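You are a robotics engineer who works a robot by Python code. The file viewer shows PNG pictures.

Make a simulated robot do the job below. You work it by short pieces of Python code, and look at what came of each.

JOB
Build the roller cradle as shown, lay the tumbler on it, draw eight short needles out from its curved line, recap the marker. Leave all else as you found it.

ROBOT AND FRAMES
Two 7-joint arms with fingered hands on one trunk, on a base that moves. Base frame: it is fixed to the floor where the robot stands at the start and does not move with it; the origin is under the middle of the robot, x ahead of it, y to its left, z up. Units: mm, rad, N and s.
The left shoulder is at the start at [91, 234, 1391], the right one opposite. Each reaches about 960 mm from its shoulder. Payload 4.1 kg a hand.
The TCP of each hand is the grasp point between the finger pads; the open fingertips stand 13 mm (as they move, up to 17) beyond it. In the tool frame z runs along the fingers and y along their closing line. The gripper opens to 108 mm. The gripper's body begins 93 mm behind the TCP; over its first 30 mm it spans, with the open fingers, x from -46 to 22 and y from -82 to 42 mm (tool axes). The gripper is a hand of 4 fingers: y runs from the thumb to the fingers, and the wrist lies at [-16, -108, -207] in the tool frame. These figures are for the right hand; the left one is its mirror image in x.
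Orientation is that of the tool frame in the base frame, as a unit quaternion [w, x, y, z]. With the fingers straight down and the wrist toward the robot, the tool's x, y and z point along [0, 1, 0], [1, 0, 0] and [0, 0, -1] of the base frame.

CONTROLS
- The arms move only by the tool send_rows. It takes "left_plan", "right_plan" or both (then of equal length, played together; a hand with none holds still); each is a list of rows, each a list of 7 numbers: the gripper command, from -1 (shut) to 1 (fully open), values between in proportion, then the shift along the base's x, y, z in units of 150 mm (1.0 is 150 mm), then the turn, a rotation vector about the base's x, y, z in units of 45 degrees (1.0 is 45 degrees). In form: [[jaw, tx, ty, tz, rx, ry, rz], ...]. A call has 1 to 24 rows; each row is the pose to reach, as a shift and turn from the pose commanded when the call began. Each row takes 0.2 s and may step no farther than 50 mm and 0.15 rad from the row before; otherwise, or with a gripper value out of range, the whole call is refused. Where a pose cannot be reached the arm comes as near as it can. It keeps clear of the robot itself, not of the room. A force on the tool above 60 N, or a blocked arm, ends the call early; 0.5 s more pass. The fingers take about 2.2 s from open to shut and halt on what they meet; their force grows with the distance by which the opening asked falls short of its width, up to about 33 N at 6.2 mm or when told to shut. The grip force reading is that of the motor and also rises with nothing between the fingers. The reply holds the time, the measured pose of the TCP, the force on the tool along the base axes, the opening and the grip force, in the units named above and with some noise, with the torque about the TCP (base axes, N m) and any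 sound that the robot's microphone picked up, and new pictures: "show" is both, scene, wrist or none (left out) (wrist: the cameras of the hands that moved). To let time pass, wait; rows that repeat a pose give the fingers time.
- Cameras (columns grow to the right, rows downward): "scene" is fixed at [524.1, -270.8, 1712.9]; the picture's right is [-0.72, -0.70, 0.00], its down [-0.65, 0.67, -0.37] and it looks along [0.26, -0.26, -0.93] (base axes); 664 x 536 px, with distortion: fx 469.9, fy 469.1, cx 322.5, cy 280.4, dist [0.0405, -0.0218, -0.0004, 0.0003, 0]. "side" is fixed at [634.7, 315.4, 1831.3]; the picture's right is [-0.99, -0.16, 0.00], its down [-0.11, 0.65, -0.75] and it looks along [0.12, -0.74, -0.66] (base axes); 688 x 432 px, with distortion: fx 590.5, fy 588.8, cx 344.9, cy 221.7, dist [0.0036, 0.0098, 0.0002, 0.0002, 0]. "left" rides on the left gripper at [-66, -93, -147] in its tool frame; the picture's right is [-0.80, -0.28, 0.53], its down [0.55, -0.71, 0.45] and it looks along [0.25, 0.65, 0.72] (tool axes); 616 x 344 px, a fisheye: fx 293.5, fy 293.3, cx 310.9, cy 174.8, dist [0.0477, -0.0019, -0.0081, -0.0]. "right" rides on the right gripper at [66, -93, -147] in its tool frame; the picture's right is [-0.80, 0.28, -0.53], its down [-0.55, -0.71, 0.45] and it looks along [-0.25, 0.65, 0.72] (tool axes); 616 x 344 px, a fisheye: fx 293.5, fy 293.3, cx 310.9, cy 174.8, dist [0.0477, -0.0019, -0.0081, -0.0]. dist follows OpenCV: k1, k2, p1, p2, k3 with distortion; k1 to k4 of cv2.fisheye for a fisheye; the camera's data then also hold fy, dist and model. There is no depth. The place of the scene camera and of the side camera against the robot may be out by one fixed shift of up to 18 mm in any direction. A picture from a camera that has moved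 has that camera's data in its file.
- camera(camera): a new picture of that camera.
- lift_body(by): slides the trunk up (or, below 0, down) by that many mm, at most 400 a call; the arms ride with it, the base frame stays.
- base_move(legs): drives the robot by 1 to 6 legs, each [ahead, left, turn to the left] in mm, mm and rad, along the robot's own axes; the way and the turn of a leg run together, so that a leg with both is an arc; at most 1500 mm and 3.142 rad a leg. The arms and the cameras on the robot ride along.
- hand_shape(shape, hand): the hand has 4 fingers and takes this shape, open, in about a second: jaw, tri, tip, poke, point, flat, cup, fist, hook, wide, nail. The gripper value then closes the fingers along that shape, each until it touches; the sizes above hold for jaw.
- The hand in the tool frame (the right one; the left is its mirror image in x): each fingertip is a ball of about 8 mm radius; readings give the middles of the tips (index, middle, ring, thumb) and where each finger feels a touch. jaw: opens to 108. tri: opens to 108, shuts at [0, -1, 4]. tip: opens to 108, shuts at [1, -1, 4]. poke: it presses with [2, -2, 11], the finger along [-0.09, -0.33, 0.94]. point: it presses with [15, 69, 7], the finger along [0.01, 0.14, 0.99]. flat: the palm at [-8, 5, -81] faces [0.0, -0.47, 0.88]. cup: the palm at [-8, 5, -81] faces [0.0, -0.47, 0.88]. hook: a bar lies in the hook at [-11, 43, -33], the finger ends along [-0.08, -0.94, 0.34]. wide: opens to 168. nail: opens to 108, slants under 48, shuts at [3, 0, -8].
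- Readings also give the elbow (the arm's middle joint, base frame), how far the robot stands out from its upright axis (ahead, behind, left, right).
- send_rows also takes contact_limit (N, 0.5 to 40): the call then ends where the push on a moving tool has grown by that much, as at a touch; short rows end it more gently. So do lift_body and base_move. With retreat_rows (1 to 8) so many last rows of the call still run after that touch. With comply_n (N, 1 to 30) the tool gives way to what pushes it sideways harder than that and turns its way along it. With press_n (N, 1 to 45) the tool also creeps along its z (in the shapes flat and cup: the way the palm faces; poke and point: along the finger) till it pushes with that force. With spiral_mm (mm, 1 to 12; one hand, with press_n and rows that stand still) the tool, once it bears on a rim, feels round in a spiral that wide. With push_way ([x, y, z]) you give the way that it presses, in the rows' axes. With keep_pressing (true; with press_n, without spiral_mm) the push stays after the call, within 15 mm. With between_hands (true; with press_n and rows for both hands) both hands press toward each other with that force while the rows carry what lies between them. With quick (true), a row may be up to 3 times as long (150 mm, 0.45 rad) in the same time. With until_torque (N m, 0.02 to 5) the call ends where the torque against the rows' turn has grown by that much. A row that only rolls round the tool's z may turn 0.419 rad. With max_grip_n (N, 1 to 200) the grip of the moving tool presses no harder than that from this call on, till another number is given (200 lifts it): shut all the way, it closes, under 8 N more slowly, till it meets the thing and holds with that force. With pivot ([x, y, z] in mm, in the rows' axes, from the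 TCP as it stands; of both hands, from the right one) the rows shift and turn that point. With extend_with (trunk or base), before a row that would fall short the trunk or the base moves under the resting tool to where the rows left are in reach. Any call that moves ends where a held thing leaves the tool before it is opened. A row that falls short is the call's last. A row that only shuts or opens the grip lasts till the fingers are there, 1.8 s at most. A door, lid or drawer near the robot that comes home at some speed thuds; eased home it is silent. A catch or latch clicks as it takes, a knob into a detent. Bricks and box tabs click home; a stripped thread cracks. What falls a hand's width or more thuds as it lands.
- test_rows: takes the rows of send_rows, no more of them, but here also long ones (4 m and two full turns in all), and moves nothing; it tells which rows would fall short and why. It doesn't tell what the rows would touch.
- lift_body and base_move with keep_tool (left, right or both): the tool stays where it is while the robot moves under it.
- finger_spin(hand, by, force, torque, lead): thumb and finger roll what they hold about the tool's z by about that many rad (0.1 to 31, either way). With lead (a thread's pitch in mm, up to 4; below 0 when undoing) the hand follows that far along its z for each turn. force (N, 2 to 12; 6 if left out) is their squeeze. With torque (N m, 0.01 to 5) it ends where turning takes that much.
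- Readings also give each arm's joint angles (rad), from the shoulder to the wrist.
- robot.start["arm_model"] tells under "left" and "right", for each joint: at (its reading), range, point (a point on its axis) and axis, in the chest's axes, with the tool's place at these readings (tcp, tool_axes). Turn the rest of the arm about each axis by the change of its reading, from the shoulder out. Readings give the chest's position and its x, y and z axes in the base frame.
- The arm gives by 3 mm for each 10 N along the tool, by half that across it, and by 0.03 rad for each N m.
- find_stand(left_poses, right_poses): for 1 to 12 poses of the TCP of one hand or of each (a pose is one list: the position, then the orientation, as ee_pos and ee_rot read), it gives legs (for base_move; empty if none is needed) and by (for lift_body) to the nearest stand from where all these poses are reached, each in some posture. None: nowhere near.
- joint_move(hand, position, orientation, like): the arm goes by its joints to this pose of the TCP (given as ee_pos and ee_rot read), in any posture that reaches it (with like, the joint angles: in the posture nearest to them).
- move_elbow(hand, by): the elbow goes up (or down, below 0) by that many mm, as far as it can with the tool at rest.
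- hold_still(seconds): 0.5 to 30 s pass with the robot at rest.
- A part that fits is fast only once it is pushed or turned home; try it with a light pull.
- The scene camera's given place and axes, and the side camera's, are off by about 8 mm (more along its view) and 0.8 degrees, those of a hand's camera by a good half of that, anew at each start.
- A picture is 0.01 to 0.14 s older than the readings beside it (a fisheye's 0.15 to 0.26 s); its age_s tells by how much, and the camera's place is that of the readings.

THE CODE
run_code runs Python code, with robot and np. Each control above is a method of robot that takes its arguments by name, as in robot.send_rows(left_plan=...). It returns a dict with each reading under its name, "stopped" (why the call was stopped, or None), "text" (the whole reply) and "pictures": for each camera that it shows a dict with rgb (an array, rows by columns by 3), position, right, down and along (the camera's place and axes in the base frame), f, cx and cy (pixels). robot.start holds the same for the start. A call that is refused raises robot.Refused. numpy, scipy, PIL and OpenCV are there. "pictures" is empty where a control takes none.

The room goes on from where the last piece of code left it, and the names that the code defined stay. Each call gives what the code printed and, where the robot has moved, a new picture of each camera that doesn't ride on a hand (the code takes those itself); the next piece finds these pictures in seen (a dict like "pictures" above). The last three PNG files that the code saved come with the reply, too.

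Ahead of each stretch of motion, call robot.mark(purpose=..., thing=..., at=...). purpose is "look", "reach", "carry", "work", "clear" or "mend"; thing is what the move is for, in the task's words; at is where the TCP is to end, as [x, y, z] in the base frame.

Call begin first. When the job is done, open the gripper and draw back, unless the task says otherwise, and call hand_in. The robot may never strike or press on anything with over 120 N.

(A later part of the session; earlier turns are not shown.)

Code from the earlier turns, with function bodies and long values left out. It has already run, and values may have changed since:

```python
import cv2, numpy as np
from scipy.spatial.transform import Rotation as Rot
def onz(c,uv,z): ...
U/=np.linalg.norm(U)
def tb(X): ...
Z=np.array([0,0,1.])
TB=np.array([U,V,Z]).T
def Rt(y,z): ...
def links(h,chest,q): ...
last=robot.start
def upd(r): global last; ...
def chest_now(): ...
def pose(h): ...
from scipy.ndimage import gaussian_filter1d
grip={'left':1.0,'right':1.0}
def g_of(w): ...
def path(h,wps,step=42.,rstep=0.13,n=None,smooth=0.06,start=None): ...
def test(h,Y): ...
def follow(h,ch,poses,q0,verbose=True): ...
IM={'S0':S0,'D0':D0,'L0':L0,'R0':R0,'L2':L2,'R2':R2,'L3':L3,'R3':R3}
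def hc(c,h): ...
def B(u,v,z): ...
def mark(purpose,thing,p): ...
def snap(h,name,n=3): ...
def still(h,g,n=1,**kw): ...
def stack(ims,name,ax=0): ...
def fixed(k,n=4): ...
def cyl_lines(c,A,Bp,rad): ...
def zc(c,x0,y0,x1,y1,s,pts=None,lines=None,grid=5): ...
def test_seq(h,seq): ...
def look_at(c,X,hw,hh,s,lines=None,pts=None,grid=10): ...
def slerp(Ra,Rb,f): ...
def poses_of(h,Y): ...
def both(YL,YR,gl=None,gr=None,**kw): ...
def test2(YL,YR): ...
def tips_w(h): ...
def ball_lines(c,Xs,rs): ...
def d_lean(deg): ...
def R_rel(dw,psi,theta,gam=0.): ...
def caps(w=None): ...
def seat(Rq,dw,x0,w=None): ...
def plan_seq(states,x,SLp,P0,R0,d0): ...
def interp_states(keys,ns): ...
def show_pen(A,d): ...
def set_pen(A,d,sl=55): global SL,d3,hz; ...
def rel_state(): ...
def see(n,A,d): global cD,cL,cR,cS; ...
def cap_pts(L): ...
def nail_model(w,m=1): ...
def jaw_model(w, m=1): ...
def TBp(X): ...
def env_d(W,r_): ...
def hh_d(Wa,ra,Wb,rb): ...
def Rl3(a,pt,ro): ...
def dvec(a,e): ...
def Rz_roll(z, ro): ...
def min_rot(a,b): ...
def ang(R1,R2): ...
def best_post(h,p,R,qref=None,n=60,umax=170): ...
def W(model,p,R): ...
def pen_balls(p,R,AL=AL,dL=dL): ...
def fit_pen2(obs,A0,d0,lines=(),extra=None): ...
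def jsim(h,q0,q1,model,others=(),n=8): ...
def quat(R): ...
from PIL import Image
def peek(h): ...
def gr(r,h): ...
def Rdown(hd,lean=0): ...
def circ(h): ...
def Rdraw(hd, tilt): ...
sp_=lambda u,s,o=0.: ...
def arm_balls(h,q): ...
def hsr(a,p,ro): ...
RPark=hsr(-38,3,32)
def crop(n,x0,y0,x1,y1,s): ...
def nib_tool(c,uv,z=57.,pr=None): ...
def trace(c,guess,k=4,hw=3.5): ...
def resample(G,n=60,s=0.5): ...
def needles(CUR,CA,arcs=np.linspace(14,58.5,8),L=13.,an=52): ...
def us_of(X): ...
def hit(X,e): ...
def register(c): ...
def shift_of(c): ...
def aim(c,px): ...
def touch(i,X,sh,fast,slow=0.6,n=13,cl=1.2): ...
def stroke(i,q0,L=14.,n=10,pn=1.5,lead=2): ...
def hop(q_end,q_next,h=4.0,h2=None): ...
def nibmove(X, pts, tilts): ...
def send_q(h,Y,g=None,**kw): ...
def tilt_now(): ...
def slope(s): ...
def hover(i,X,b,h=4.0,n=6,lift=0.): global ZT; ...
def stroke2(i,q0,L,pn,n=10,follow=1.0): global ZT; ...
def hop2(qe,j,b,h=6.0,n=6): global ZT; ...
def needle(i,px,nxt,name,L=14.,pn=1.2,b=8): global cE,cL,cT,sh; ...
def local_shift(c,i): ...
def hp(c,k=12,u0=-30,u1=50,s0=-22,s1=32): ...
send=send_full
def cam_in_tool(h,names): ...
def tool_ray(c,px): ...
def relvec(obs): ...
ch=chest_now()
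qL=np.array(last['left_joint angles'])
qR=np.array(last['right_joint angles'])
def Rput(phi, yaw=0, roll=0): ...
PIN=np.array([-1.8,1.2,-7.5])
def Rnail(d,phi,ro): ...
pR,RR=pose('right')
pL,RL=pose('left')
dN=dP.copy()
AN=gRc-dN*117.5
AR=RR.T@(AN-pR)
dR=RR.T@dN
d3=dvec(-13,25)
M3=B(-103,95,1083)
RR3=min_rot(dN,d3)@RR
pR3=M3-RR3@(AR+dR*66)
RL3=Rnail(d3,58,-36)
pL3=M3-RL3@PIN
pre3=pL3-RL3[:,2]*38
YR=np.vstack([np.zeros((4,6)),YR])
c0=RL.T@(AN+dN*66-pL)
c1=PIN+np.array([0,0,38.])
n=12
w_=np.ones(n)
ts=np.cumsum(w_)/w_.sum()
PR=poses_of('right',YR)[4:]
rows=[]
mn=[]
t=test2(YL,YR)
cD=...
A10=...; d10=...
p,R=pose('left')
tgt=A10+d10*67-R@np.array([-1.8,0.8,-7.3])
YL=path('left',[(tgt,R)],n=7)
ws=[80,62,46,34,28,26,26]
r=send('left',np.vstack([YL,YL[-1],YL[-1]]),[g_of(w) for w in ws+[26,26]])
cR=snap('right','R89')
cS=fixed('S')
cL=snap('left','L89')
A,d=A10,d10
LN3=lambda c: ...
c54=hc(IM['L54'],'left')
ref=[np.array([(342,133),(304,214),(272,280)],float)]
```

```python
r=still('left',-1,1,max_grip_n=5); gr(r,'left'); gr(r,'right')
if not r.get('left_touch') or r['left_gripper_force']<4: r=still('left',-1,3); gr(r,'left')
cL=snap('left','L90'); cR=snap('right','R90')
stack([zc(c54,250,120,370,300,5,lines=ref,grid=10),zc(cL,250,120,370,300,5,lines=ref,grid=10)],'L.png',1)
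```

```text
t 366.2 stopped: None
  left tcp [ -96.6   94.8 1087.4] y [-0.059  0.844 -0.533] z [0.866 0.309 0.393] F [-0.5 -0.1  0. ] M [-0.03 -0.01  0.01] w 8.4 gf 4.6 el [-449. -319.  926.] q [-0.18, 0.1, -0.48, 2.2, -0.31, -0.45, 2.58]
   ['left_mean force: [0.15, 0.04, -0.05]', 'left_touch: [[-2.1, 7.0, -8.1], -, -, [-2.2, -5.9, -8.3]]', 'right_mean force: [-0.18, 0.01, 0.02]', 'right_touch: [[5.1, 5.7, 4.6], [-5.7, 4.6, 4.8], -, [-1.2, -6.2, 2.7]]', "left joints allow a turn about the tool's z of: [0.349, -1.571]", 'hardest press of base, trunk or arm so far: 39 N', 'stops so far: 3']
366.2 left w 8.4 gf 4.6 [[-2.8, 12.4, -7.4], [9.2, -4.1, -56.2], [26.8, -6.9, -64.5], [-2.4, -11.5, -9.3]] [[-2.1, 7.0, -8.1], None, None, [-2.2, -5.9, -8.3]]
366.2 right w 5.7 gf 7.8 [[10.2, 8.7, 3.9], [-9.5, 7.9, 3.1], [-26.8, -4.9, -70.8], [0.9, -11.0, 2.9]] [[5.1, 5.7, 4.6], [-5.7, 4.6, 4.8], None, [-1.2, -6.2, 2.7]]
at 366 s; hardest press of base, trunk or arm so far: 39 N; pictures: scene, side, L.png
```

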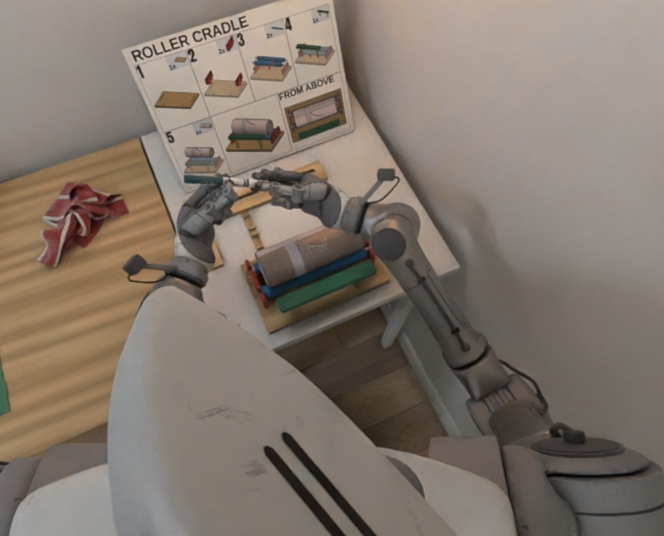

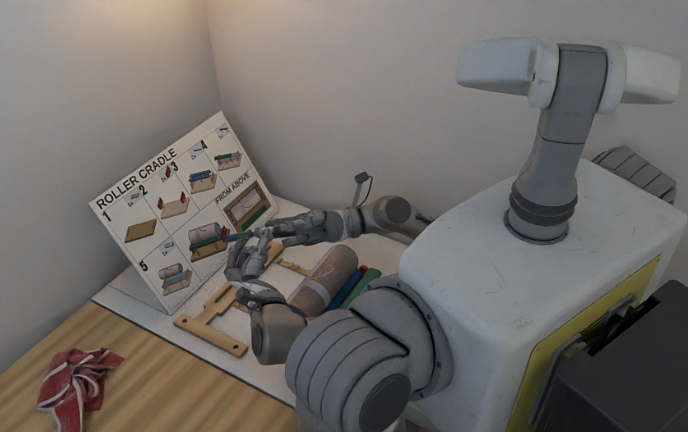

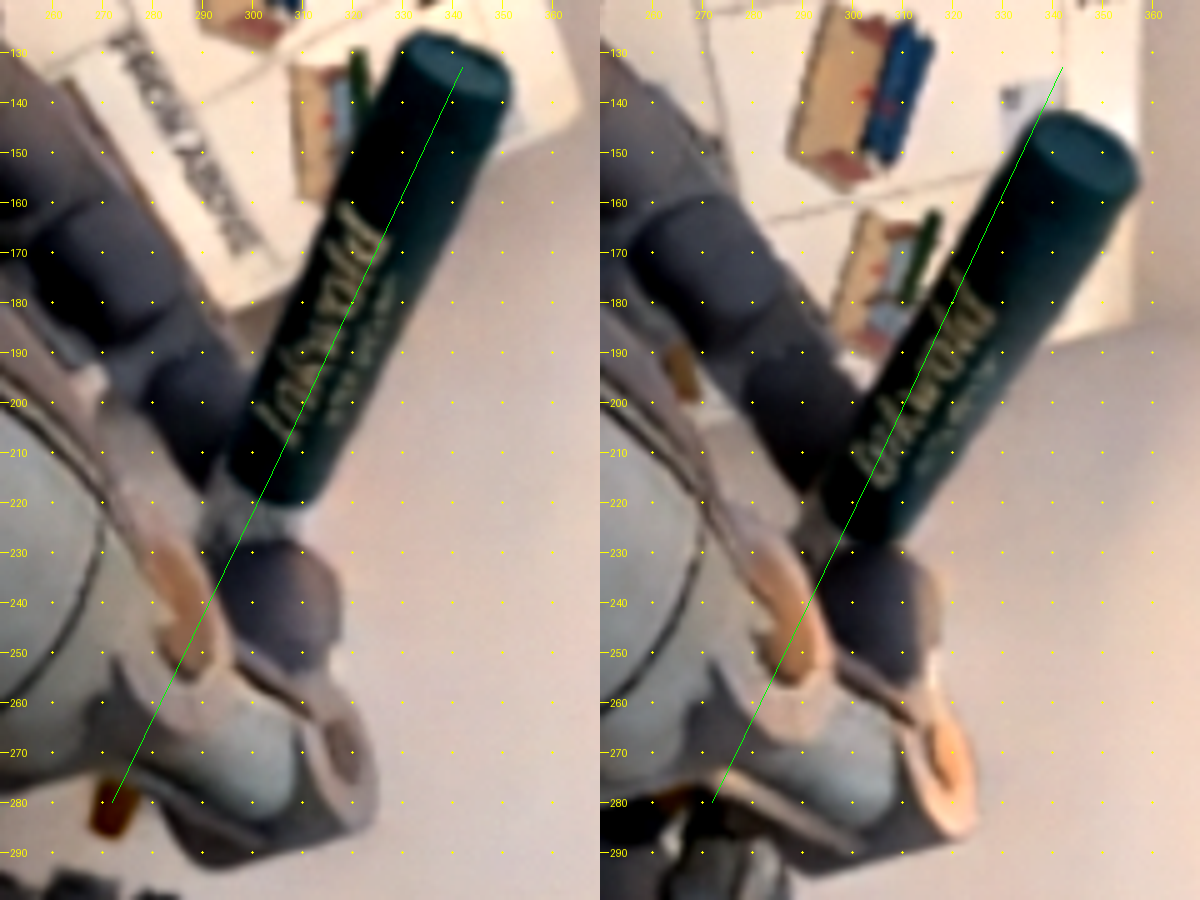

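```python
ch=chest_now(); qL=np.array(last['left_joint angles']); qR=np.array(last['right_joint angles'])
pL,RL=pose('left'); pR,RR=pose('right')
dL=np.array([0.83,0,0.56]); dL/=np.linalg.norm(dL); PINn=np.array([-2.2,0.5,-8.2]); AL=PINn-dL*65.5
RP=Rput(np.degrees(np.arccos(dL[2])),0,0); pP=B(244,28.5,809)-RP@PINn
print(TB.T@RP@dL,tb(pP))
seq=[('a',B(0,60,1040),slerp(RL,RP,0.45)),('b',pP+Z*110-U*40,slerp(RL,RP,0.95)),('c',pP+Z*30,RP),('d',pP,RP)]
qP=follow('left',ch,seq,qL); print(np.degrees(np.linalg.norm(Rot.from_matrix(RP@RL.T).as_rotvec())))
test_seq('left',seq)
wlP=W(nail_model(20),pP,RP); armL=arm_balls('left',qP)
for P_,a,pt,ro in [((60,-230,880),-40,35,35),((40,-220,900),-55,25,40),((70,-240,830),-35,45,35),((20,-230,900),-65,20,45),((90,-230,780),-25,50,30)]:
    Rr=hsr(a,pt,ro); print('rest',P_,a,pt,ro); q=follow('right',ch,[('mid',B(70,-60,1030),hsr(-50,5,38)),('',B(*P_),Rr)],qR); wr=W(jaw_model(60),B(*P_),Rr)
    print('     env',np.round(env_d(*wr)),'to left',round(hh_d(*wr,*wlP)),round(hh_d(*wr,*armL)),round(hh_d(*arm_balls('right',q),*wlP)))
```

```text
[0. 1. 0.] [243.5         34.90999251 803.43295446]
  a 214.9 214.9 [-0.66 -0.37 -0.65  2.   -0.64 -0.52  2.97] el [-326. -511. 1004.] fore [-125. -248.  988.] wr [-179. -211.  993.]
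  b 752.6 752.6 [ 1.16 -0.37  0.89  2.07 -1.27 -1.79  2.97] el [-122.  -69. 1153.] fore [-266.  123. 1383.] wr [-314.   80. 1379.]
  c 825.1 825.1 [ 1.1  -0.37  0.89  2.12 -1.31 -1.84  2.97] el [-130.  -74. 1135.] fore [-281.  115. 1362.] wr [-327.   68. 1362.]
  d 938.3 938.3 [ 2.94 -0.37  2.54  2.48  0.15 -0.67  2.97] el [ -90. -328. 1568.] fore [-285.  -68. 1504.] wr [-243.  -46. 1459.]
175.84360277315545
test: left hand would fall short: row 1, 2, 3, 4 (row 1: the arm would meet the robot's body; short by 91.0 mm and 1.1 rad; the last pose is in reach with the trunk moved by -200.0 mm; with extend_with the robot looks for a place from which the rows are in reach)
rest (60, -230, 880) -40 35 35
  mid 0.3 0.3 [-0.16  0.42 -0.33  2.48  0.54 -1.03  1.96] el [ 144. -569.  954.] fore [ 101. -279. 1109.] wr [ 163. -262. 1102.]
   30.9 0.0 [-0.64  0.49 -0.6   2.47 -0.21 -0.97  1.97] el [  68. -738. 1022.] fore [  13. -411. 1023.] wr [  76. -401. 1039.]
     env [185. 126. 109. 164.] to left 89 439 263
rest (40, -220, 900) -55 25 40
  mid 0.3 0.3 [-0.16  0.42 -0.33  2.48  0.54 -1.03  1.96] el [ 144. -569.  954.] fore [ 101. -279. 1109.] wr [ 163. -262. 1102.]
   28.1 12.7 [-0.55  0.69 -0.58  2.48  0.18 -0.84  1.92] el [ 153. -728. 1042.] fore [  60. -410. 1030.] wr [ 122. -390. 1032.]
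     env [167. 109. 106. 131.] to left 83 448 250
rest (70, -240, 830) -35 45 35
  mid 0.3 0.3 [-0.16  0.42 -0.33  2.48  0.54 -1.03  1.96] el [ 144. -569.  954.] fore [ 101. -279. 1109.] wr [ 163. -262. 1102.]
   18.2 0.0 [-0.66  0.32 -0.58  2.35 -0.35 -1.06  1.89] el [   9. -721. 1004.] fore [  -9. -390.  993.] wr [  54. -388. 1011.]
     env [208. 151. 105. 164.] to left 115 458 250
rest (20, -230, 900) -65 20 45
  mid 0.3 0.3 [-0.16  0.42 -0.33  2.48  0.54 -1.03  1.96] el [ 144. -569.  954.] fore [ 101. -279. 1109.] wr [ 163. -262. 1102.]
   26.4 14.7 [-0.5   0.78 -0.57  2.48  0.47 -0.8   1.81] el [ 189. -719. 1055.] fore [  82. -406. 1034.] wr [ 142. -383. 1024.]
     env [174. 116. 107. 113.] to left 101 456 243
rest (90, -230, 780) -25 50 30
  mid 0.3 0.3 [-0.16  0.42 -0.33  2.48  0.54 -1.03  1.96] el [ 144. -569.  954.] fore [ 101. -279. 1109.] wr [ 163. -262. 1102.]
   5.0 0.0 [-0.65  0.16 -0.52  2.16 -0.51 -1.    1.9 ] el [ -41. -690.  988.] fore [ -19. -362.  940.] wr [  41. -366.  964.]
     env [219. 165.  99. 153.] to left 132 499 233
at 366 s; hardest press of base, trunk or arm so far: 39 N; pictures: scene, side
```

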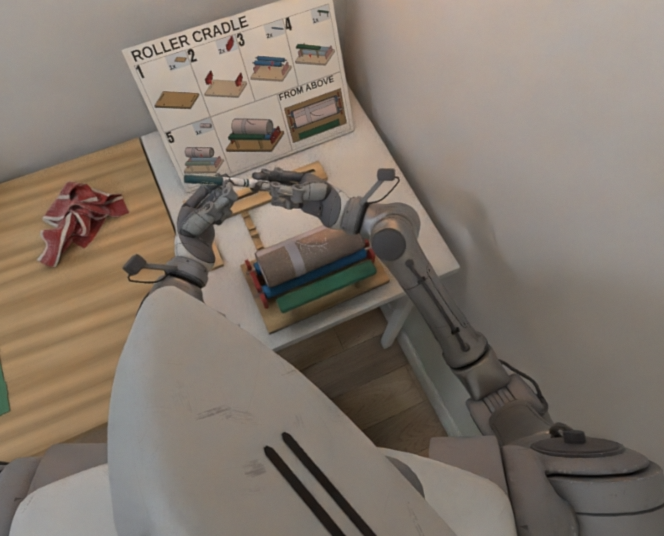

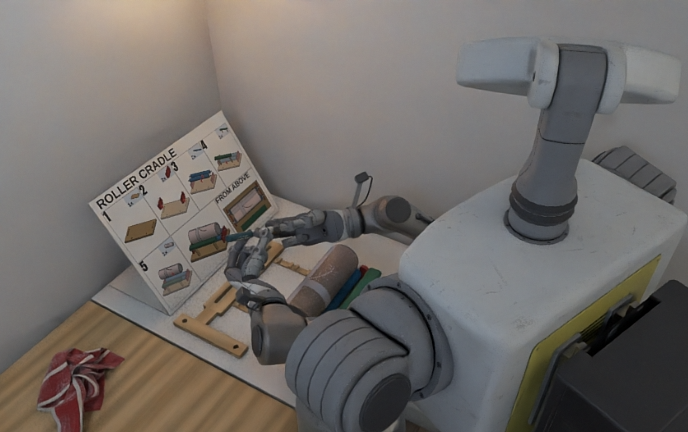

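```python
dW=RL@dL; pbW=pen_balls(pL,RL,AL,dL); wl=W(nail_model(9),pL,RL)
pRest=B(105,-228,790); RRest=hsr(-25,48,30)
wps=[(pR-RR[:,2]*26+Z*3,slerp(RR,RPark,0.06)),(B(55,25,1035),slerp(RR,RPark,0.6)),(B(135,-45,985),hsr(-36,10,32)),(B(125,-160,895),hsr(-30,32,31)),(pRest,RRest)]
YR=path('right',wps,n=20,smooth=0.03); YR=np.vstack([np.zeros((4,6)),YR]); ws=np.r_[10,18,28,36,44,52,np.full(18,60)]
q2=qR
for (p2,R2),w in zip(poses_of('right',YR),ws):
    wr=W(jaw_model(w-6),p2,R2); q2=follow('right',ch,[('',p2,R2)],q2,False); L2=links('right',ch,q2)
    T=TBp(wr[0]); cr=(np.linalg.norm(np.maximum(np.maximum(np.array([-135,-90,800])-T,T-np.array([135,90,860])),0),axis=1)-wr[1]).min()
    print(tb(p2).round(),'pen',round(hh_d(*wr,*pbW)),'L',round(hh_d(*wr,*wl)),np.round(env_d(*wr)),round(cr),'el',L2['el'].round(),q2[[1,3,5]].round(2))
print(np.linalg.norm(np.diff(YR[:,:3],axis=0),axis=1).max(),np.linalg.norm(np.diff(YR[:,3:],axis=0),axis=1).max()); test('right',YR)
```

```text
[ -56.   83. 1062.] pen -6 L 31 [ 59.  85. 170. 130.] 112 el [ 154. -401.  953.] [ 0.28  1.98 -0.71]
[ -56.   83. 1062.] pen -2 L 31 [ 59.  85. 170. 130.] 112 el [ 154. -401.  953.] [ 0.28  1.98 -0.71]
[ -56.   83. 1062.] pen 3 L 30 [ 59.  85. 170. 130.] 112 el [ 154. -401.  953.] [ 0.28  1.98 -0.71]
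[ -56.   83. 1062.] pen 7 L 29 [ 59.  85. 170. 130.] 112 el [ 154. -401.  953.] [ 0.28  1.98 -0.71]
[ -46.   80. 1059.] pen 13 L 40 [ 56.  87. 169. 123.] 111 el [ 157. -407.  953.] [ 0.3   1.99 -0.71]
[ -26.   72. 1053.] pen 20 L 63 [ 50.  92. 166. 110.] 108 el [ 161. -424.  952.] [ 0.32  2.03 -0.71]
[  -6.   61. 1048.] pen 38 L 85 [ 47.  95. 166. 102.] 108 el [ 156. -445.  948.] [ 0.32  2.09 -0.73]
[  14.   49. 1044.] pen 59 L 104 [ 48.  92. 166.  96.] 108 el [ 147. -464.  944.] [ 0.32  2.15 -0.76]
[  33.   38. 1040.] pen 79 L 124 [ 52.  86. 167.  91.] 109 el [ 137. -481.  940.] [ 0.31  2.2  -0.8 ]
[  53.   25. 1034.] pen 98 L 144 [ 52.  83. 166.  88.] 108 el [ 126. -497.  938.] [ 0.29  2.24 -0.84]
[  72.   10. 1025.] pen 119 L 165 [ 46.  83. 162.  85.] 104 el [ 117. -514.  936.] [ 0.29  2.28 -0.87]
[  90.   -6. 1013.] pen 142 L 188 [ 39.  78. 154.  83.] 96 el [ 108. -531.  936.] [ 0.28  2.31 -0.91]
[ 109.  -22. 1002.] pen 165 L 212 [ 41.  71. 144.  82.] 86 el [  98. -546.  937.] [ 0.27  2.33 -0.94]
[126. -39. 989.] pen 188 L 235 [ 52.  65. 134.  83.] 78 el [  87. -561.  937.] [ 0.26  2.35 -0.96]
[133. -59. 974.] pen 209 L 254 [ 64.  59. 120.  88.] 66 el [  76. -579.  940.] [ 0.26  2.37 -0.99]
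[132. -84. 955.] pen 230 L 271 [ 75.  50. 103.  91.] 49 el [  63. -599.  944.] [ 0.25  2.39 -1.02]
[ 130. -108.  936.] pen 252 L 288 [89. 54. 86. 96.] 38 el [  48. -619.  949.] [ 0.24  2.4  -1.05]
[ 127. -133.  916.] pen 276 L 307 [105.  63.  74. 101.] 43 el [  32. -637.  956.] [ 0.23  2.41 -1.06]
[ 125. -156.  896.] pen 301 L 322 [125.  76.  71. 107.] 52 el [  15. -654.  963.] [ 0.22  2.4  -1.06]
[ 121. -175.  872.] pen 325 L 332 [144.  91.  68. 114.] 65 el [  -4. -665.  970.] [ 0.19  2.37 -1.05]
[ 116. -192.  846.] pen 336 L 325 [164. 110.  66. 122.] 82 el [ -22. -673.  976.] [ 0.17  2.32 -1.03]
[ 111. -209.  820.] pen 340 L 320 [187. 131.  76. 129.] 99 el [ -41. -679.  982.] [ 0.13  2.27 -1.  ]
[ 107. -222.  799.] pen 344 L 316 [206. 151.  90. 135.] 114 el [ -55. -682.  986.] [ 0.11  2.22 -0.98]
[ 105. -228.  790.] pen 347 L 316 [214. 160.  96. 137.] 121 el [ -61. -682.  988.] [ 0.1   2.2  -0.96]
31.32688907771045 0.09695341223080382
test: every row is in reach
at 366 s; hardest press of base, trunk or arm so far: 39 N; pictures: scene, side
```

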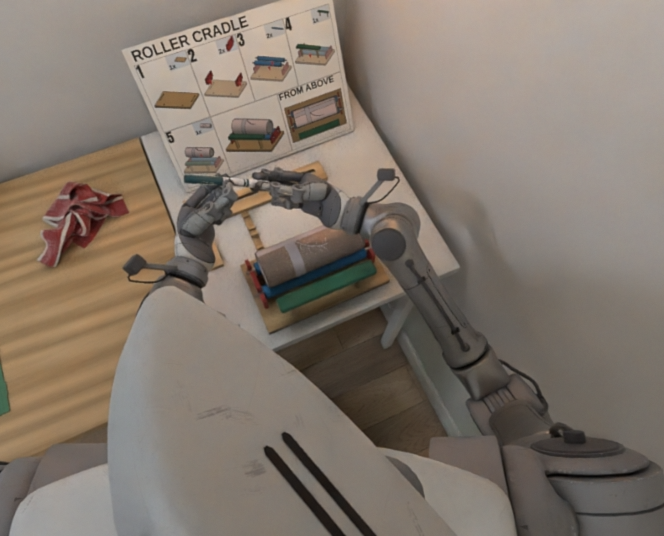

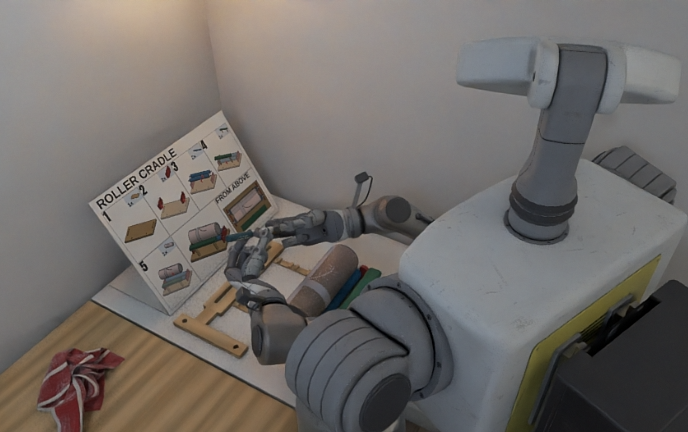

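```python
mark('clear','marker cap',pRest)
r=send('right',YR[:4],[g_of(w) for w in ws[:4]]); gr(r,'left')
if r.get('left_touch') and r['left_width']>4.5:
    r=send('right',YR[4:],[g_of(w) for w in ws[4:]]); print(r['stands out']); gr(r,'left')
cL=snap('left','L91'); cS=fixed('S'); cD=fixed('D'); p,R=pose('left'); A=p+R@AL; d=R@dL
LN3=lambda c: cyl_lines(c,A,A+d*135.5,6)
stack([zc(hc(IM['L90'],'left'),250,120,370,300,5,lines=ref,grid=10),zc(cL,250,120,370,300,5,lines=ref,grid=10)],'L.png',1)
stack([look_at(cS,A+d*68,60,40,7,lines=LN3(cS)),look_at(cD,A+d*68,60,40,7,lines=LN3(cD))],'B.png',1)
```

```text
t 368.9 stopped: None
  right tcp [ -55.5   82.7 1061.6] y [-0.016  0.836 -0.549] z [-0.884  0.244  0.398] F [-0.3  0.5  0.8] M [-0.02  0.03 -0.03] w 34.3 gf 0.0 el [ 155. -404.  951.] q [0.23, 0.28, -0.46, 1.99, 1.32, -0.71, 1.52]
   ['left_mean force: [-0.1, -0.04, 0.04]', 'left_touch: [[-2.4, 7.0, -8.0], -, -, [-1.8, -5.6, -8.0]]', 'right_mean force: [0.01, 0.03, 0.05]', "right joints allow a turn about the tool's z of: [2.618, -1.222]", 'hardest press of base, trunk or arm so far: 39 N', 'stops so far: 3']
368.9 left w 8.2 gf 5.5 [[-2.8, 12.4, -7.4], [9.5, -3.1, -60.8], [27.0, -5.4, -69.6], [-2.4, -11.5, -9.3]] [[-2.4, 7.0, -8.0], None, None, [-1.8, -5.6, -8.0]]
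t 374.2 stopped: None
  right tcp [ 107.1 -230.1  789.2] y [ 0.941  0.023 -0.337] z [-0.28   0.61  -0.741] F [ 1.   0.1 -0.4] M [ 0.04 -0.01  0.02] w 58.6 gf 0.0 el [ -20. -694.  991.] q [-0.65, 0.2, -0.49, 2.19, -0.45, -0.98, 1.92]
   ['left_touch: [[-2.5, 7.4, -7.8], -, -, [-1.4, -5.4, -8.1]]', "right joints allow a turn about the tool's z of: [0.698, -5.76]", 'hardest press of base, trunk or arm so far: 39 N', 'stops so far: 3']
[569.0, 289.0, 332.0, 346.0]
374.2 left w 8.6 gf 5.4 [[-2.8, 12.4, -7.4], [9.5, -3.1, -60.8], [27.0, -5.4, -69.6], [-2.4, -11.5, -9.3]] [[-2.5, 7.4, -7.8], None, None, [-1.4, -5.4, -8.1]]
at 374 s; hardest press of base, trunk or arm so far: 39 N; pictures: scene, side, L.png, B.png
```

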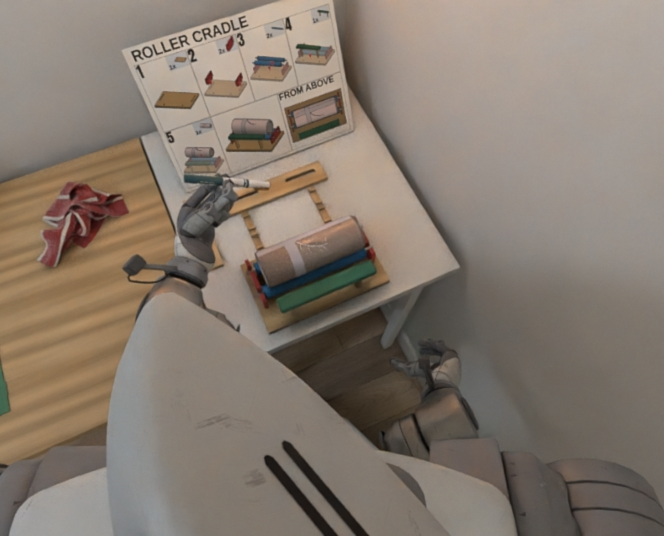

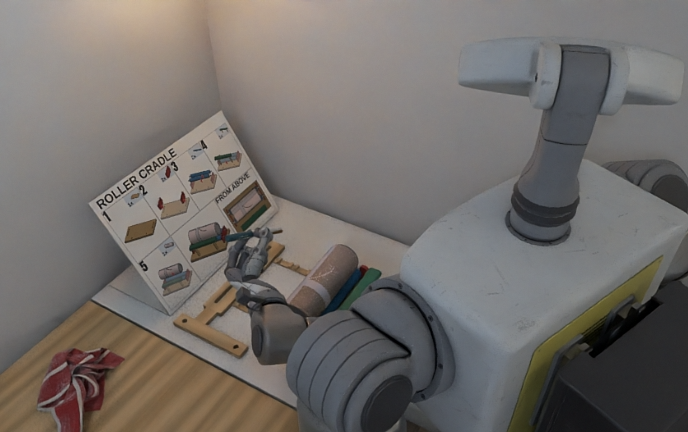

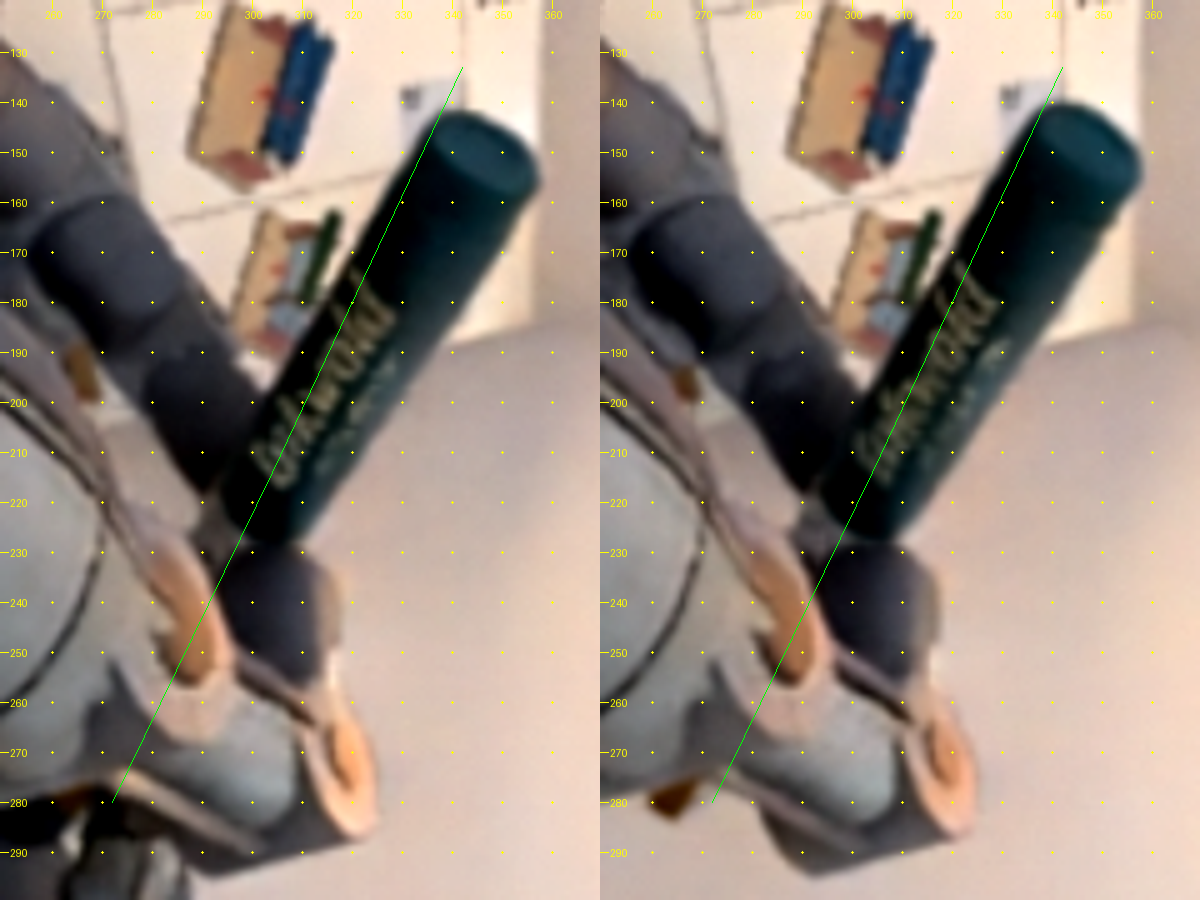

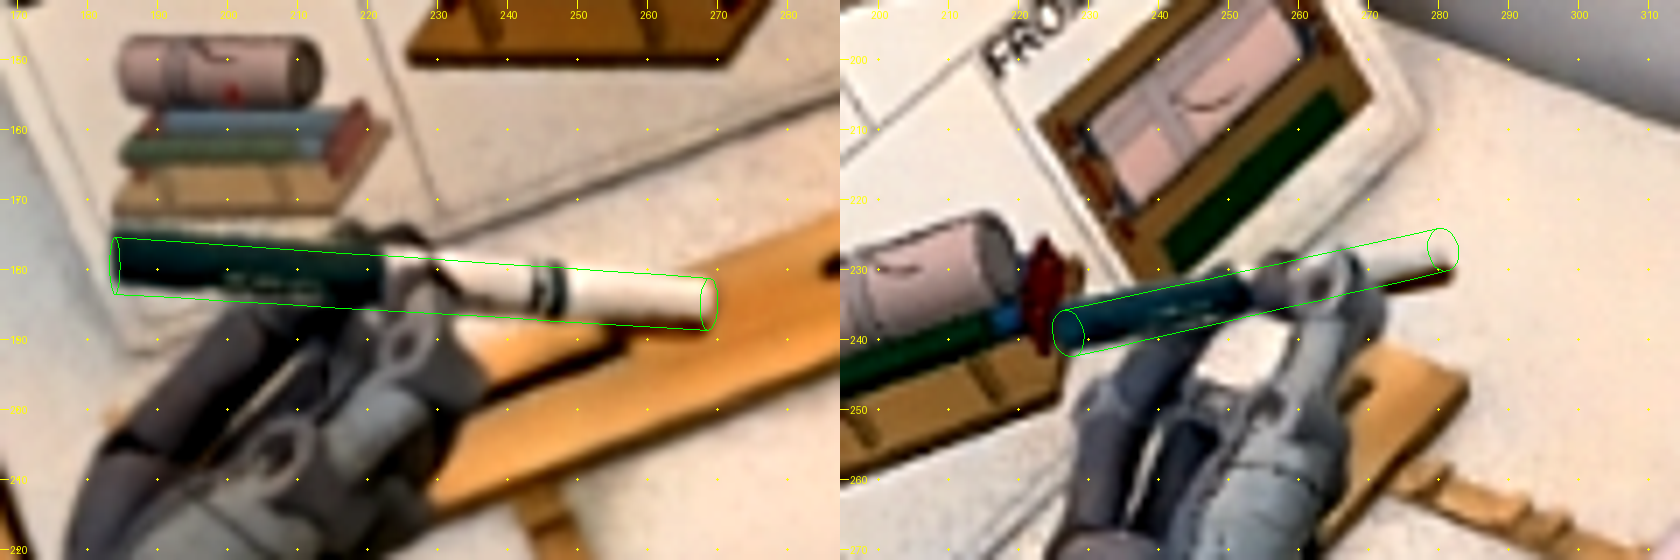

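```python
pL,RL=pose('left'); T0=pL+RL@PINn
A11,d11=fit_pen2([(cS,(184,178.5),0,0.7),(cS,(268.5,184.7),135.5,0.7),(cS,(246.8,182.4),98.5,0.7),(cD,(227,238.8),0,1),(cD,(280.5,228),135.5,1)],A,d,extra=lambda A,d:np.cross(T0-A,d)/1.0)
AL=RL.T@(A11-pL); dL=RL.T@d11; print(AL,dL,(T0-A11)@d11)
RP=Rput(np.degrees(np.arctan2(dL[0],dL[2]))); print('pen dir',TB.T@RP@dL)
pP=B(244,29,809)-RP@PINn
def path2(h,wps,n,smooth=0.05):
    p0,R0_=pose(h); P=[p0]+[w[0] for w in wps]; Rs=[R0_]+[w[1] for w in wps]; X=[]; prev=np.zeros(3); s=[]; acc=0
    for k in range(len(wps)):
        L=max(np.linalg.norm(P[k+1]-P[k])/40,np.radians(ang(Rs[k],Rs[k+1]))/0.13)
        for t in np.linspace(0,1,30,endpoint=(k==len(wps)-1)):
            v=Rot.from_matrix(slerp(Rs[k],Rs[k+1],t)@R0_.T).as_rotvec(); an=np.linalg.norm(v)
            if an>1e-6:
                v2=v*(1-2*np.pi/an); v=v2 if np.linalg.norm(v2-prev)<np.linalg.norm(v-prev) else v
            prev=v; X.append(np.r_[P[k]+(P[k+1]-P[k])*t-p0,v]); s.append(acc+L*t)
        acc+=L
    X=np.array(X); M=400; ss=np.linspace(0,acc,M); Y=np.stack([np.interp(ss,s,X[:,k]) for k in range(6)],1)
    Ye=np.vstack([2*Y[0]-Y[:0:-1],Y,2*Y[-1]-Y[-2::-1]]); Y=gaussian_filter1d(Ye,smooth*M,axis=0)[M-1:2*M-1]
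    w=np.ones(n); w[0]=w[-1]=0.4; w[1]=w[-2]=0.85; t=np.cumsum(w)/w.sum(); print('rows needed',acc)
    out=np.stack([np.interp(t*acc,ss,Y[:,k]) for k in range(6)],1); out[-1]=X[-1]; return out
Rm=Rt([0.55,0.6,-0.58],[0.15,-0.1,-1]); 
W1=Rt([0.1,0.9,-0.4],[0.75,-0.1,-0.5]); W2=Rt([0.75,0.5,-0.2],[0.1,0.1,-1])
YL=path2('left',[(B(-50,85,1060),W1),(B(60,60,1000),W2),(B(175,40,935),slerp(W2,RP,0.75)),(pP+Z*62-U*12,RP)],24)
ch=chest_now(); q1=np.array(last['left_joint angles']); wrR=W(jaw_model(60),*pose('right'))
for p,R in poses_of('left',YL):
    wl=W(nail_model(9),p,R); pb=pen_balls(p,R,AL,dL); q1=follow('left',ch,[('',p,R)],q1,False); ab=arm_balls('left',q1)
    print(tb(p).round(),np.round(env_d(*wl)),'pen',np.round(env_d(*pb))[[0,2,3]],'arm',round(env_d(*ab)[0]),'R',round(hh_d(*wl,*wrR)),q1.round(2))
Rs_=[R for p,R in poses_of('left',YL)]; print(np.linalg.norm(np.diff(YL[:,:3],axis=0),axis=1).max(),max(np.radians(ang(a,b)) for a,b in zip(Rs_,Rs_[1:])),np.linalg.norm(np.diff(YL[:,3:],axis=0),axis=1).max())
test('left',YL); Yt=np.vstack([YL[1::2],YL[-1]+np.r_[U*12-Z*30,0,0,0],YL[-1]+np.r_[U*12-Z*64,0,0,0]]); test('left',Yt)
```

```text
fit [ 0.153 -0.603  1.188 -0.006  0.014] res [-0.1  0.3 -0.   0.   0.1  1.1  0.  -0.4 -0.3 -0.7 -0.4 -0.1  0.6]
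[-57.29155442   0.13856636 -43.81536705] [0.83422404 0.01167154 0.55130212] 65.59774490490643
pen dir [0.01167154 0.99993189 0.        ]
rows needed 27.16553756290565
[ -94.   94. 1086.] [106. 163. 199. 400.] pen [138. 246. 346.] arm 151 R 325 [-0.15  0.15 -0.5   2.2  -0.29 -0.5   2.57]
[ -89.   93. 1083.] [112. 172. 205. 395.] pen [128. 237. 345.] arm 160 R 337 [-0.09  0.26 -0.54  2.23 -0.25 -0.61  2.55]
[ -82.   91. 1079.] [121. 182. 212. 388.] pen [118. 227. 346.] arm 172 R 349 [-0.01  0.38 -0.59  2.27 -0.18 -0.74  2.51]
[ -75.   90. 1075.] [128. 191. 221. 382.] pen [108. 218. 347.] arm 183 R 349 [ 0.08  0.48 -0.63  2.31 -0.11 -0.86  2.46]
[ -69.   89. 1071.] [131. 198. 227. 375.] pen [101. 210. 349.] arm 194 R 345 [ 0.17  0.56 -0.68  2.33 -0.02 -0.98  2.41]
[ -62.   87. 1067.] [134. 201. 229. 368.] pen [ 94. 203. 351.] arm 204 R 341 [ 0.28  0.63 -0.73  2.35  0.07 -1.1   2.36]
[ -55.   86. 1063.] [137. 204. 232. 361.] pen [ 89. 198. 353.] arm 212 R 336 [ 0.38  0.67 -0.78  2.36  0.16 -1.2   2.3 ]
[ -47.   84. 1059.] [140. 203. 234. 352.] pen [ 84. 192. 352.] arm 216 R 331 [ 0.47  0.7  -0.83  2.35  0.23 -1.26  2.22]
[ -37.   82. 1053.] [139. 196. 235. 341.] pen [ 80. 187. 335.] arm 214 R 324 [ 0.55  0.71 -0.89  2.32  0.27 -1.28  2.13]
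[ -26.   80. 1047.] [133. 189. 235. 328.] pen [ 77. 181. 318.] arm 210 R 317 [ 0.61  0.72 -0.95  2.3   0.29 -1.27  2.04]
[ -15.   77. 1041.] [126. 182. 236. 314.] pen [ 75. 177. 301.] arm 205 R 311 [ 0.68  0.72 -1.    2.27  0.3  -1.26  1.93]
[  -4.   75. 1035.] [119. 175. 231. 299.] pen [ 75. 173. 285.] arm 200 R 305 [ 0.74  0.72 -1.06  2.24  0.32 -1.24  1.83]
[   7.   72. 1029.] [112. 168. 225. 282.] pen [ 75. 170. 270.] arm 196 R 299 [ 0.81  0.71 -1.12  2.21  0.33 -1.23  1.72]
[  19.   69. 1023.] [106. 162. 219. 263.] pen [ 76. 168. 256.] arm 192 R 285 [ 0.87  0.69 -1.18  2.17  0.35 -1.22  1.62]
[  30.   67. 1016.] [ 99. 156. 213. 244.] pen [ 78. 166. 243.] arm 190 R 267 [ 0.93  0.67 -1.24  2.14  0.36 -1.22  1.52]
[  42.   64. 1010.] [ 92. 150. 206. 225.] pen [ 79. 165. 231.] arm 187 R 250 [ 1.    0.65 -1.3   2.1   0.37 -1.21  1.42]
[  56.   61. 1002.] [ 84. 143. 198. 204.] pen [ 79. 163. 218.] arm 182 R 231 [ 1.05  0.61 -1.36  2.06  0.38 -1.2   1.32]
[ 76.  57. 991.] [ 73. 133. 187. 180.] pen [ 73. 158. 200.] arm 175 R 209 [ 1.11  0.55 -1.42  2.    0.37 -1.18  1.22]
[102.  53. 976.] [ 57. 120. 172. 150.] pen [ 59. 149. 177.] arm 163 R 184 [ 1.15  0.47 -1.49  1.91  0.35 -1.16  1.13]
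[132.  48. 958.] [ 41. 104. 155. 118.] pen [ 50. 138. 152.] arm 147 R 160 [ 1.19  0.38 -1.55  1.8   0.33 -1.12  1.05]
[163.  43. 936.] [ 31.  92. 133.  86.] pen [ 60. 122. 127.] arm 127 R 140 [ 1.22  0.29 -1.62  1.67  0.31 -1.07  0.97]
[193.  39. 908.] [ 44.  87. 104.  55.] pen [ 85.  99. 101.] arm 103 R 129 [ 1.24  0.18 -1.68  1.51  0.3  -1.    0.9 ]
[219.  36. 880.] [61. 63. 75. 29.] pen [111.  74.  79.] arm 81 R 129 [ 1.23  0.09 -1.74  1.35  0.28 -0.92  0.84]
[232.  35. 865.] [74. 53. 61. 18.] pen [123.  62.  67.] arm 70 R 132 [ 1.23  0.03 -1.76  1.26  0.28 -0.88  0.82]
41.78240396974621 0.15695643925234382 0.16606390892667694
test: every row is in reach
test: every row is in reach
at 374 s; hardest press of base, trunk or arm so far: 39 N; pictures: scene, side
```

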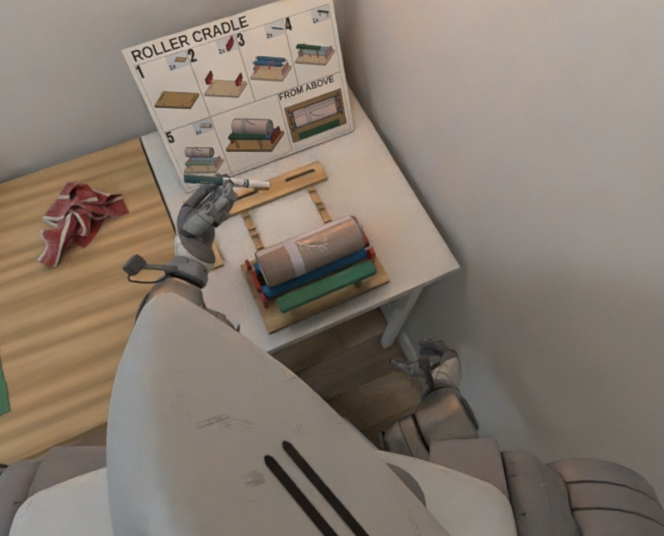

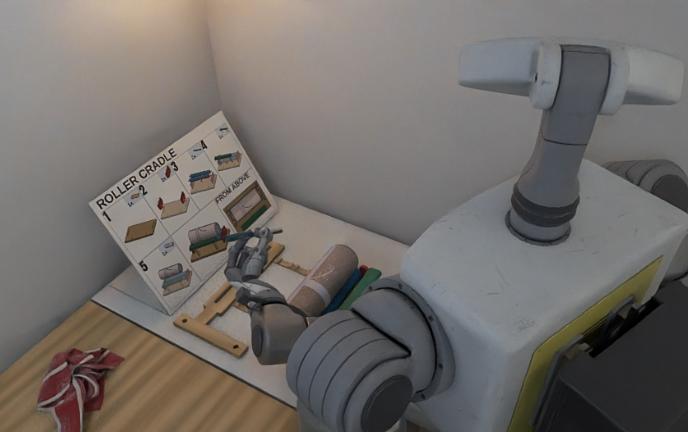

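```python
qf=follow('left',ch,[('put',pP,RP)],q1); ab=arm_balls('left',qf); wl=W(nail_model(24),pP,RP)
def box_d(w,lo,hi): T=TBp(w[0]); return (np.linalg.norm(np.maximum(np.maximum(np.array(lo)-T,T-np.array(hi)),0),axis=1)-w[1]).min()
print('arm',np.round(env_d(*ab)),'hand',np.round(env_d(*wl),1),'plate',box_d(wl,(105,-30,800),(128,70,860)),'board',box_d(wl,(-140,-100,800),(140,90,815)))
for uv in [(389,280),(357,220),(270,333),(242,266)]: print(tb(onz(cS,uv,812)).round())
Y30=path2('left',[(B(-50,85,1060),W1),(B(60,60,1010),W2),(B(178,40,952),slerp(W2,RP,0.75)),(pP+Z*45-U*6,RP)],31)
PS=poses_of('left',Y30); print([round(env_d(*W(nail_model(9),p,R))[0]) for p,R in PS])
print(np.linalg.norm(np.diff(Y30[:,:3],axis=0),axis=1).max(),np.linalg.norm(np.diff(Y30[:,3:],axis=0),axis=1).max())
```

```text
put 0.2 0.2 [ 1.13 -0.08 -1.82  0.99  0.22 -0.74  0.84] el [-173.  -36. 1123.] fore [ 97. -86. 937.] wr [135. -65. 985.]
arm [ 31.   1.  87. 162.] hand [41.7 29.3 -1.4  5.5] plate 52.38061270917092 board 50.94543753743899
[136. -78. 812.]
[137.  77. 812.]
[-132.  -81.  812.]
[-131.   78.  812.]
rows needed 27.910465136105618
[105, 110, 117, 123, 128, 130, 133, 135, 138, 140, 142, 137, 133, 128, 124, 119, 115, 110, 106, 101, 96, 90, 81, 70, 58, 47, 41, 48, 56, 71, 68]
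35.367811844686095 0.12998788975614442
at 374 s; hardest press of base, trunk or arm so far: 39 N; pictures: none, as the robot has not moved
```

```python
q_pre=q1.copy()
for phi,yaw,roll,uu,vv in [(56.5,0,0,244,29),(68,0,0,244,29),(75,0,0,244,29),(68,0,6,241,29),(72,0,8,240,29),(66,8,6,241,25),(62,8,8,240,20),(70,6,6,241,27)]:
    R=Rput(phi,yaw,roll); p=B(uu,vv,810)-R@PINn
    q=follow('left',ch,[('',p+Z*45,R),('',p,R)],q_pre,False); ab=arm_balls('left',q); wl=W(nail_model(22),p,R); L=links('left',ch,q)
    print(phi,yaw,roll,uu,vv,'arm',np.round(env_d(*ab))[:2],'hand',np.round(env_d(*wl),1),'fore',L['fore'].round(),q.round(2))
ab=arm_balls('left',np.array(last['left_joint angles'])); cS=fixed('S')
Image.fromarray(IM['L91']['rgb'].astype(np.uint8)).save('tmpx.png'); import os; os.remove('tmpx.png')
```

```text
56.5 0 0 244 29 arm [32.  2.] hand [42.4 29.4 -0.4  5.5] fore [ 97. -86. 938.] [ 1.13 -0.08 -1.82  1.    0.22 -0.74  0.84]
68 0 0 244 29 arm [26. 23.] hand [37.6 31.1 -0.7  5.5] fore [100. -63. 959.] [ 1.16 -0.04 -1.76  1.01  0.45 -0.62  0.74]
75 0 0 244 29 arm [24. 35.] hand [36.5 38.2 -0.9  5.5] fore [104. -49. 971.] [ 1.18 -0.03 -1.75  1.    0.64 -0.54  0.65]
68 0 6 241 29 arm [43. 40.] hand [53.4 43.3 -2.6  5.9] fore [119. -70. 974.] [ 1.21 -0.08 -1.79  0.98  0.65 -0.68  0.61]
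72 0 8 240 29 arm [50. 55.] hand [58.5 52.4 -3.4  6. ] fore [130. -63. 986.] [ 1.23 -0.1  -1.78  0.95  0.81 -0.67  0.51]
66 8 6 241 25 arm [56. 39.] hand [63.9 59.1 -2.6  3.9] fore [128. -89. 970.] [ 1.18 -0.13 -1.76  0.95  0.56 -0.8   0.73]
62 8 8 240 20 arm [67. 42.] hand [73.3 63.4 -3.1  4.1] fore [ 134. -104.  967.] [ 1.19 -0.16 -1.79  0.94  0.55 -0.86  0.72]
70 6 6 241 27 arm [50. 45.] hand [58.9 56.3 -2.7  4.4] fore [127. -76. 977.] [ 1.19 -0.1  -1.75  0.96  0.65 -0.74  0.67]
at 374 s; hardest press of base, trunk or arm so far: 39 N; pictures: none, as the robot has not moved
```

```python
RP=Rput(67,3,3); pP=B(242,27,810.5)-RP@PINn
Y30=path2('left',[(B(-50,85,1060),W1),(B(60,60,1010),W2),(B(178,40,952),slerp(W2,RP,0.75)),(pP+Z*45-U*6,RP)],31)
PS=poses_of('left',Y30); q=np.array(last['left_joint angles']); o=[]
for p,R in PS:
    q=follow('left',ch,[('',p,R)],q,False); o.append((round(min(env_d(*W(nail_model(9),p,R))[:2])),round(min(env_d(*arm_balls('left',q))[:2]))))
print(o[-8:])
mark('carry','marker back to its place',pP)
r=None
if test('left',Y30[:22]):
    r=send('left',Y30[:22],-1); gr(r,'left')
    if r['stopped'] is None and r['left_width']>4:
        p0,R0_=PS[21]; Y2=np.array([np.r_[p-p0,Rot.from_matrix(R@R0_.T).as_rotvec()] for p,R in PS[22:]])
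        if test('left',Y2): r=send('left',Y2,-1); gr(r,'left'); print(r['stands out'])
cL=snap('left','L92'); cS=fixed('S'); cD=fixed('D'); p,R=pose('left'); A=p+R@AL; d=R@dL
LN3=lambda c: cyl_lines(c,A,A+d*135.5,6)
Image.fromarray(cL['rgb'].astype(np.uint8)).resize((1232,688),Image.LANCZOS).save('L.png')
stack([look_at(cS,A+d*68,70,60,6,lines=LN3(cS)),look_at(cD,A+d*68,70,60,6,lines=LN3(cD))],'B.png',1); print(tb(A),tb(A+d*135.5))
```

```text
rows needed 27.15891557208237
[(74, 182), (61, 173), (50, 161), (43, 145), (49, 125), (59, 101), (73, 81), (68, 72)]
test: every row is in reach
t 379.1 stopped: None
  left tcp [  57.6   61.7 1009.8] y [0.781 0.608 0.144] z [ 0.151  0.041 -0.988] F [-0.4 -0.4 -0.7] M [-0.02  0.02 -0.02] w 8.6 gf 5.4 el [-396.   91. 1186.] q [1.08, 0.62, -1.37, 2.09, 0.4, -1.2, 1.34]
   ['left_touch: [[-2.9, 6.8, -8.7], -, -, [-2.2, -6.1, -8.3]]', "left joints allow a turn about the tool's z of: [1.047, -1.745]", 'hardest press of base, trunk or arm so far: 39 N', 'stops so far: 3']
379.1 left w 8.6 gf 5.4 [[-3.4, 12.0, -7.3], [9.5, -3.1, -60.8], [27.0, -5.4, -69.6], [-2.4, -11.5, -9.3]] [[-2.9, 6.8, -8.7], None, None, [-2.2, -6.1, -8.3]]
test: every row is in reach
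t 382.1 stopped: None
  left tcp [235.5  30.9 847.5] y [ 0.997  0.052 -0.05 ] z [-0.066  0.381 -0.922] F [-1.   0.3 -0.6] M [-0.01  0.02 -0.03] w 8.2 gf 5.1 el [-179.    0. 1166.] q [1.23, 0.02, -1.71, 1.21, 0.51, -0.82, 0.74]
   ['left_touch: [[-1.7, 7.2, -7.9], -, -, [-1.5, -5.7, -7.7]]', "left joints allow a turn about the tool's z of: [0.524, -1.047]", 'hardest press of base, trunk or arm so far: 39 N', 'stops so far: 3']
382.1 left w 8.2 gf 5.1 [[-3.4, 12.0, -7.3], [9.5, -3.1, -60.8], [27.0, -5.4, -69.6], [-2.4, -11.5, -9.3]] [[-1.7, 7.2, -7.9], None, None, [-1.5, -5.7, -7.7]]
[658.0, 289.0, 314.0, 346.0]
[240.21142881 -38.63343611 865.95904609] [233.58245419  94.24596537 840.2808188 ]
at 382 s; hardest press of base, trunk or arm so far: 39 N; pictures: scene, side, L.png, B.png
```

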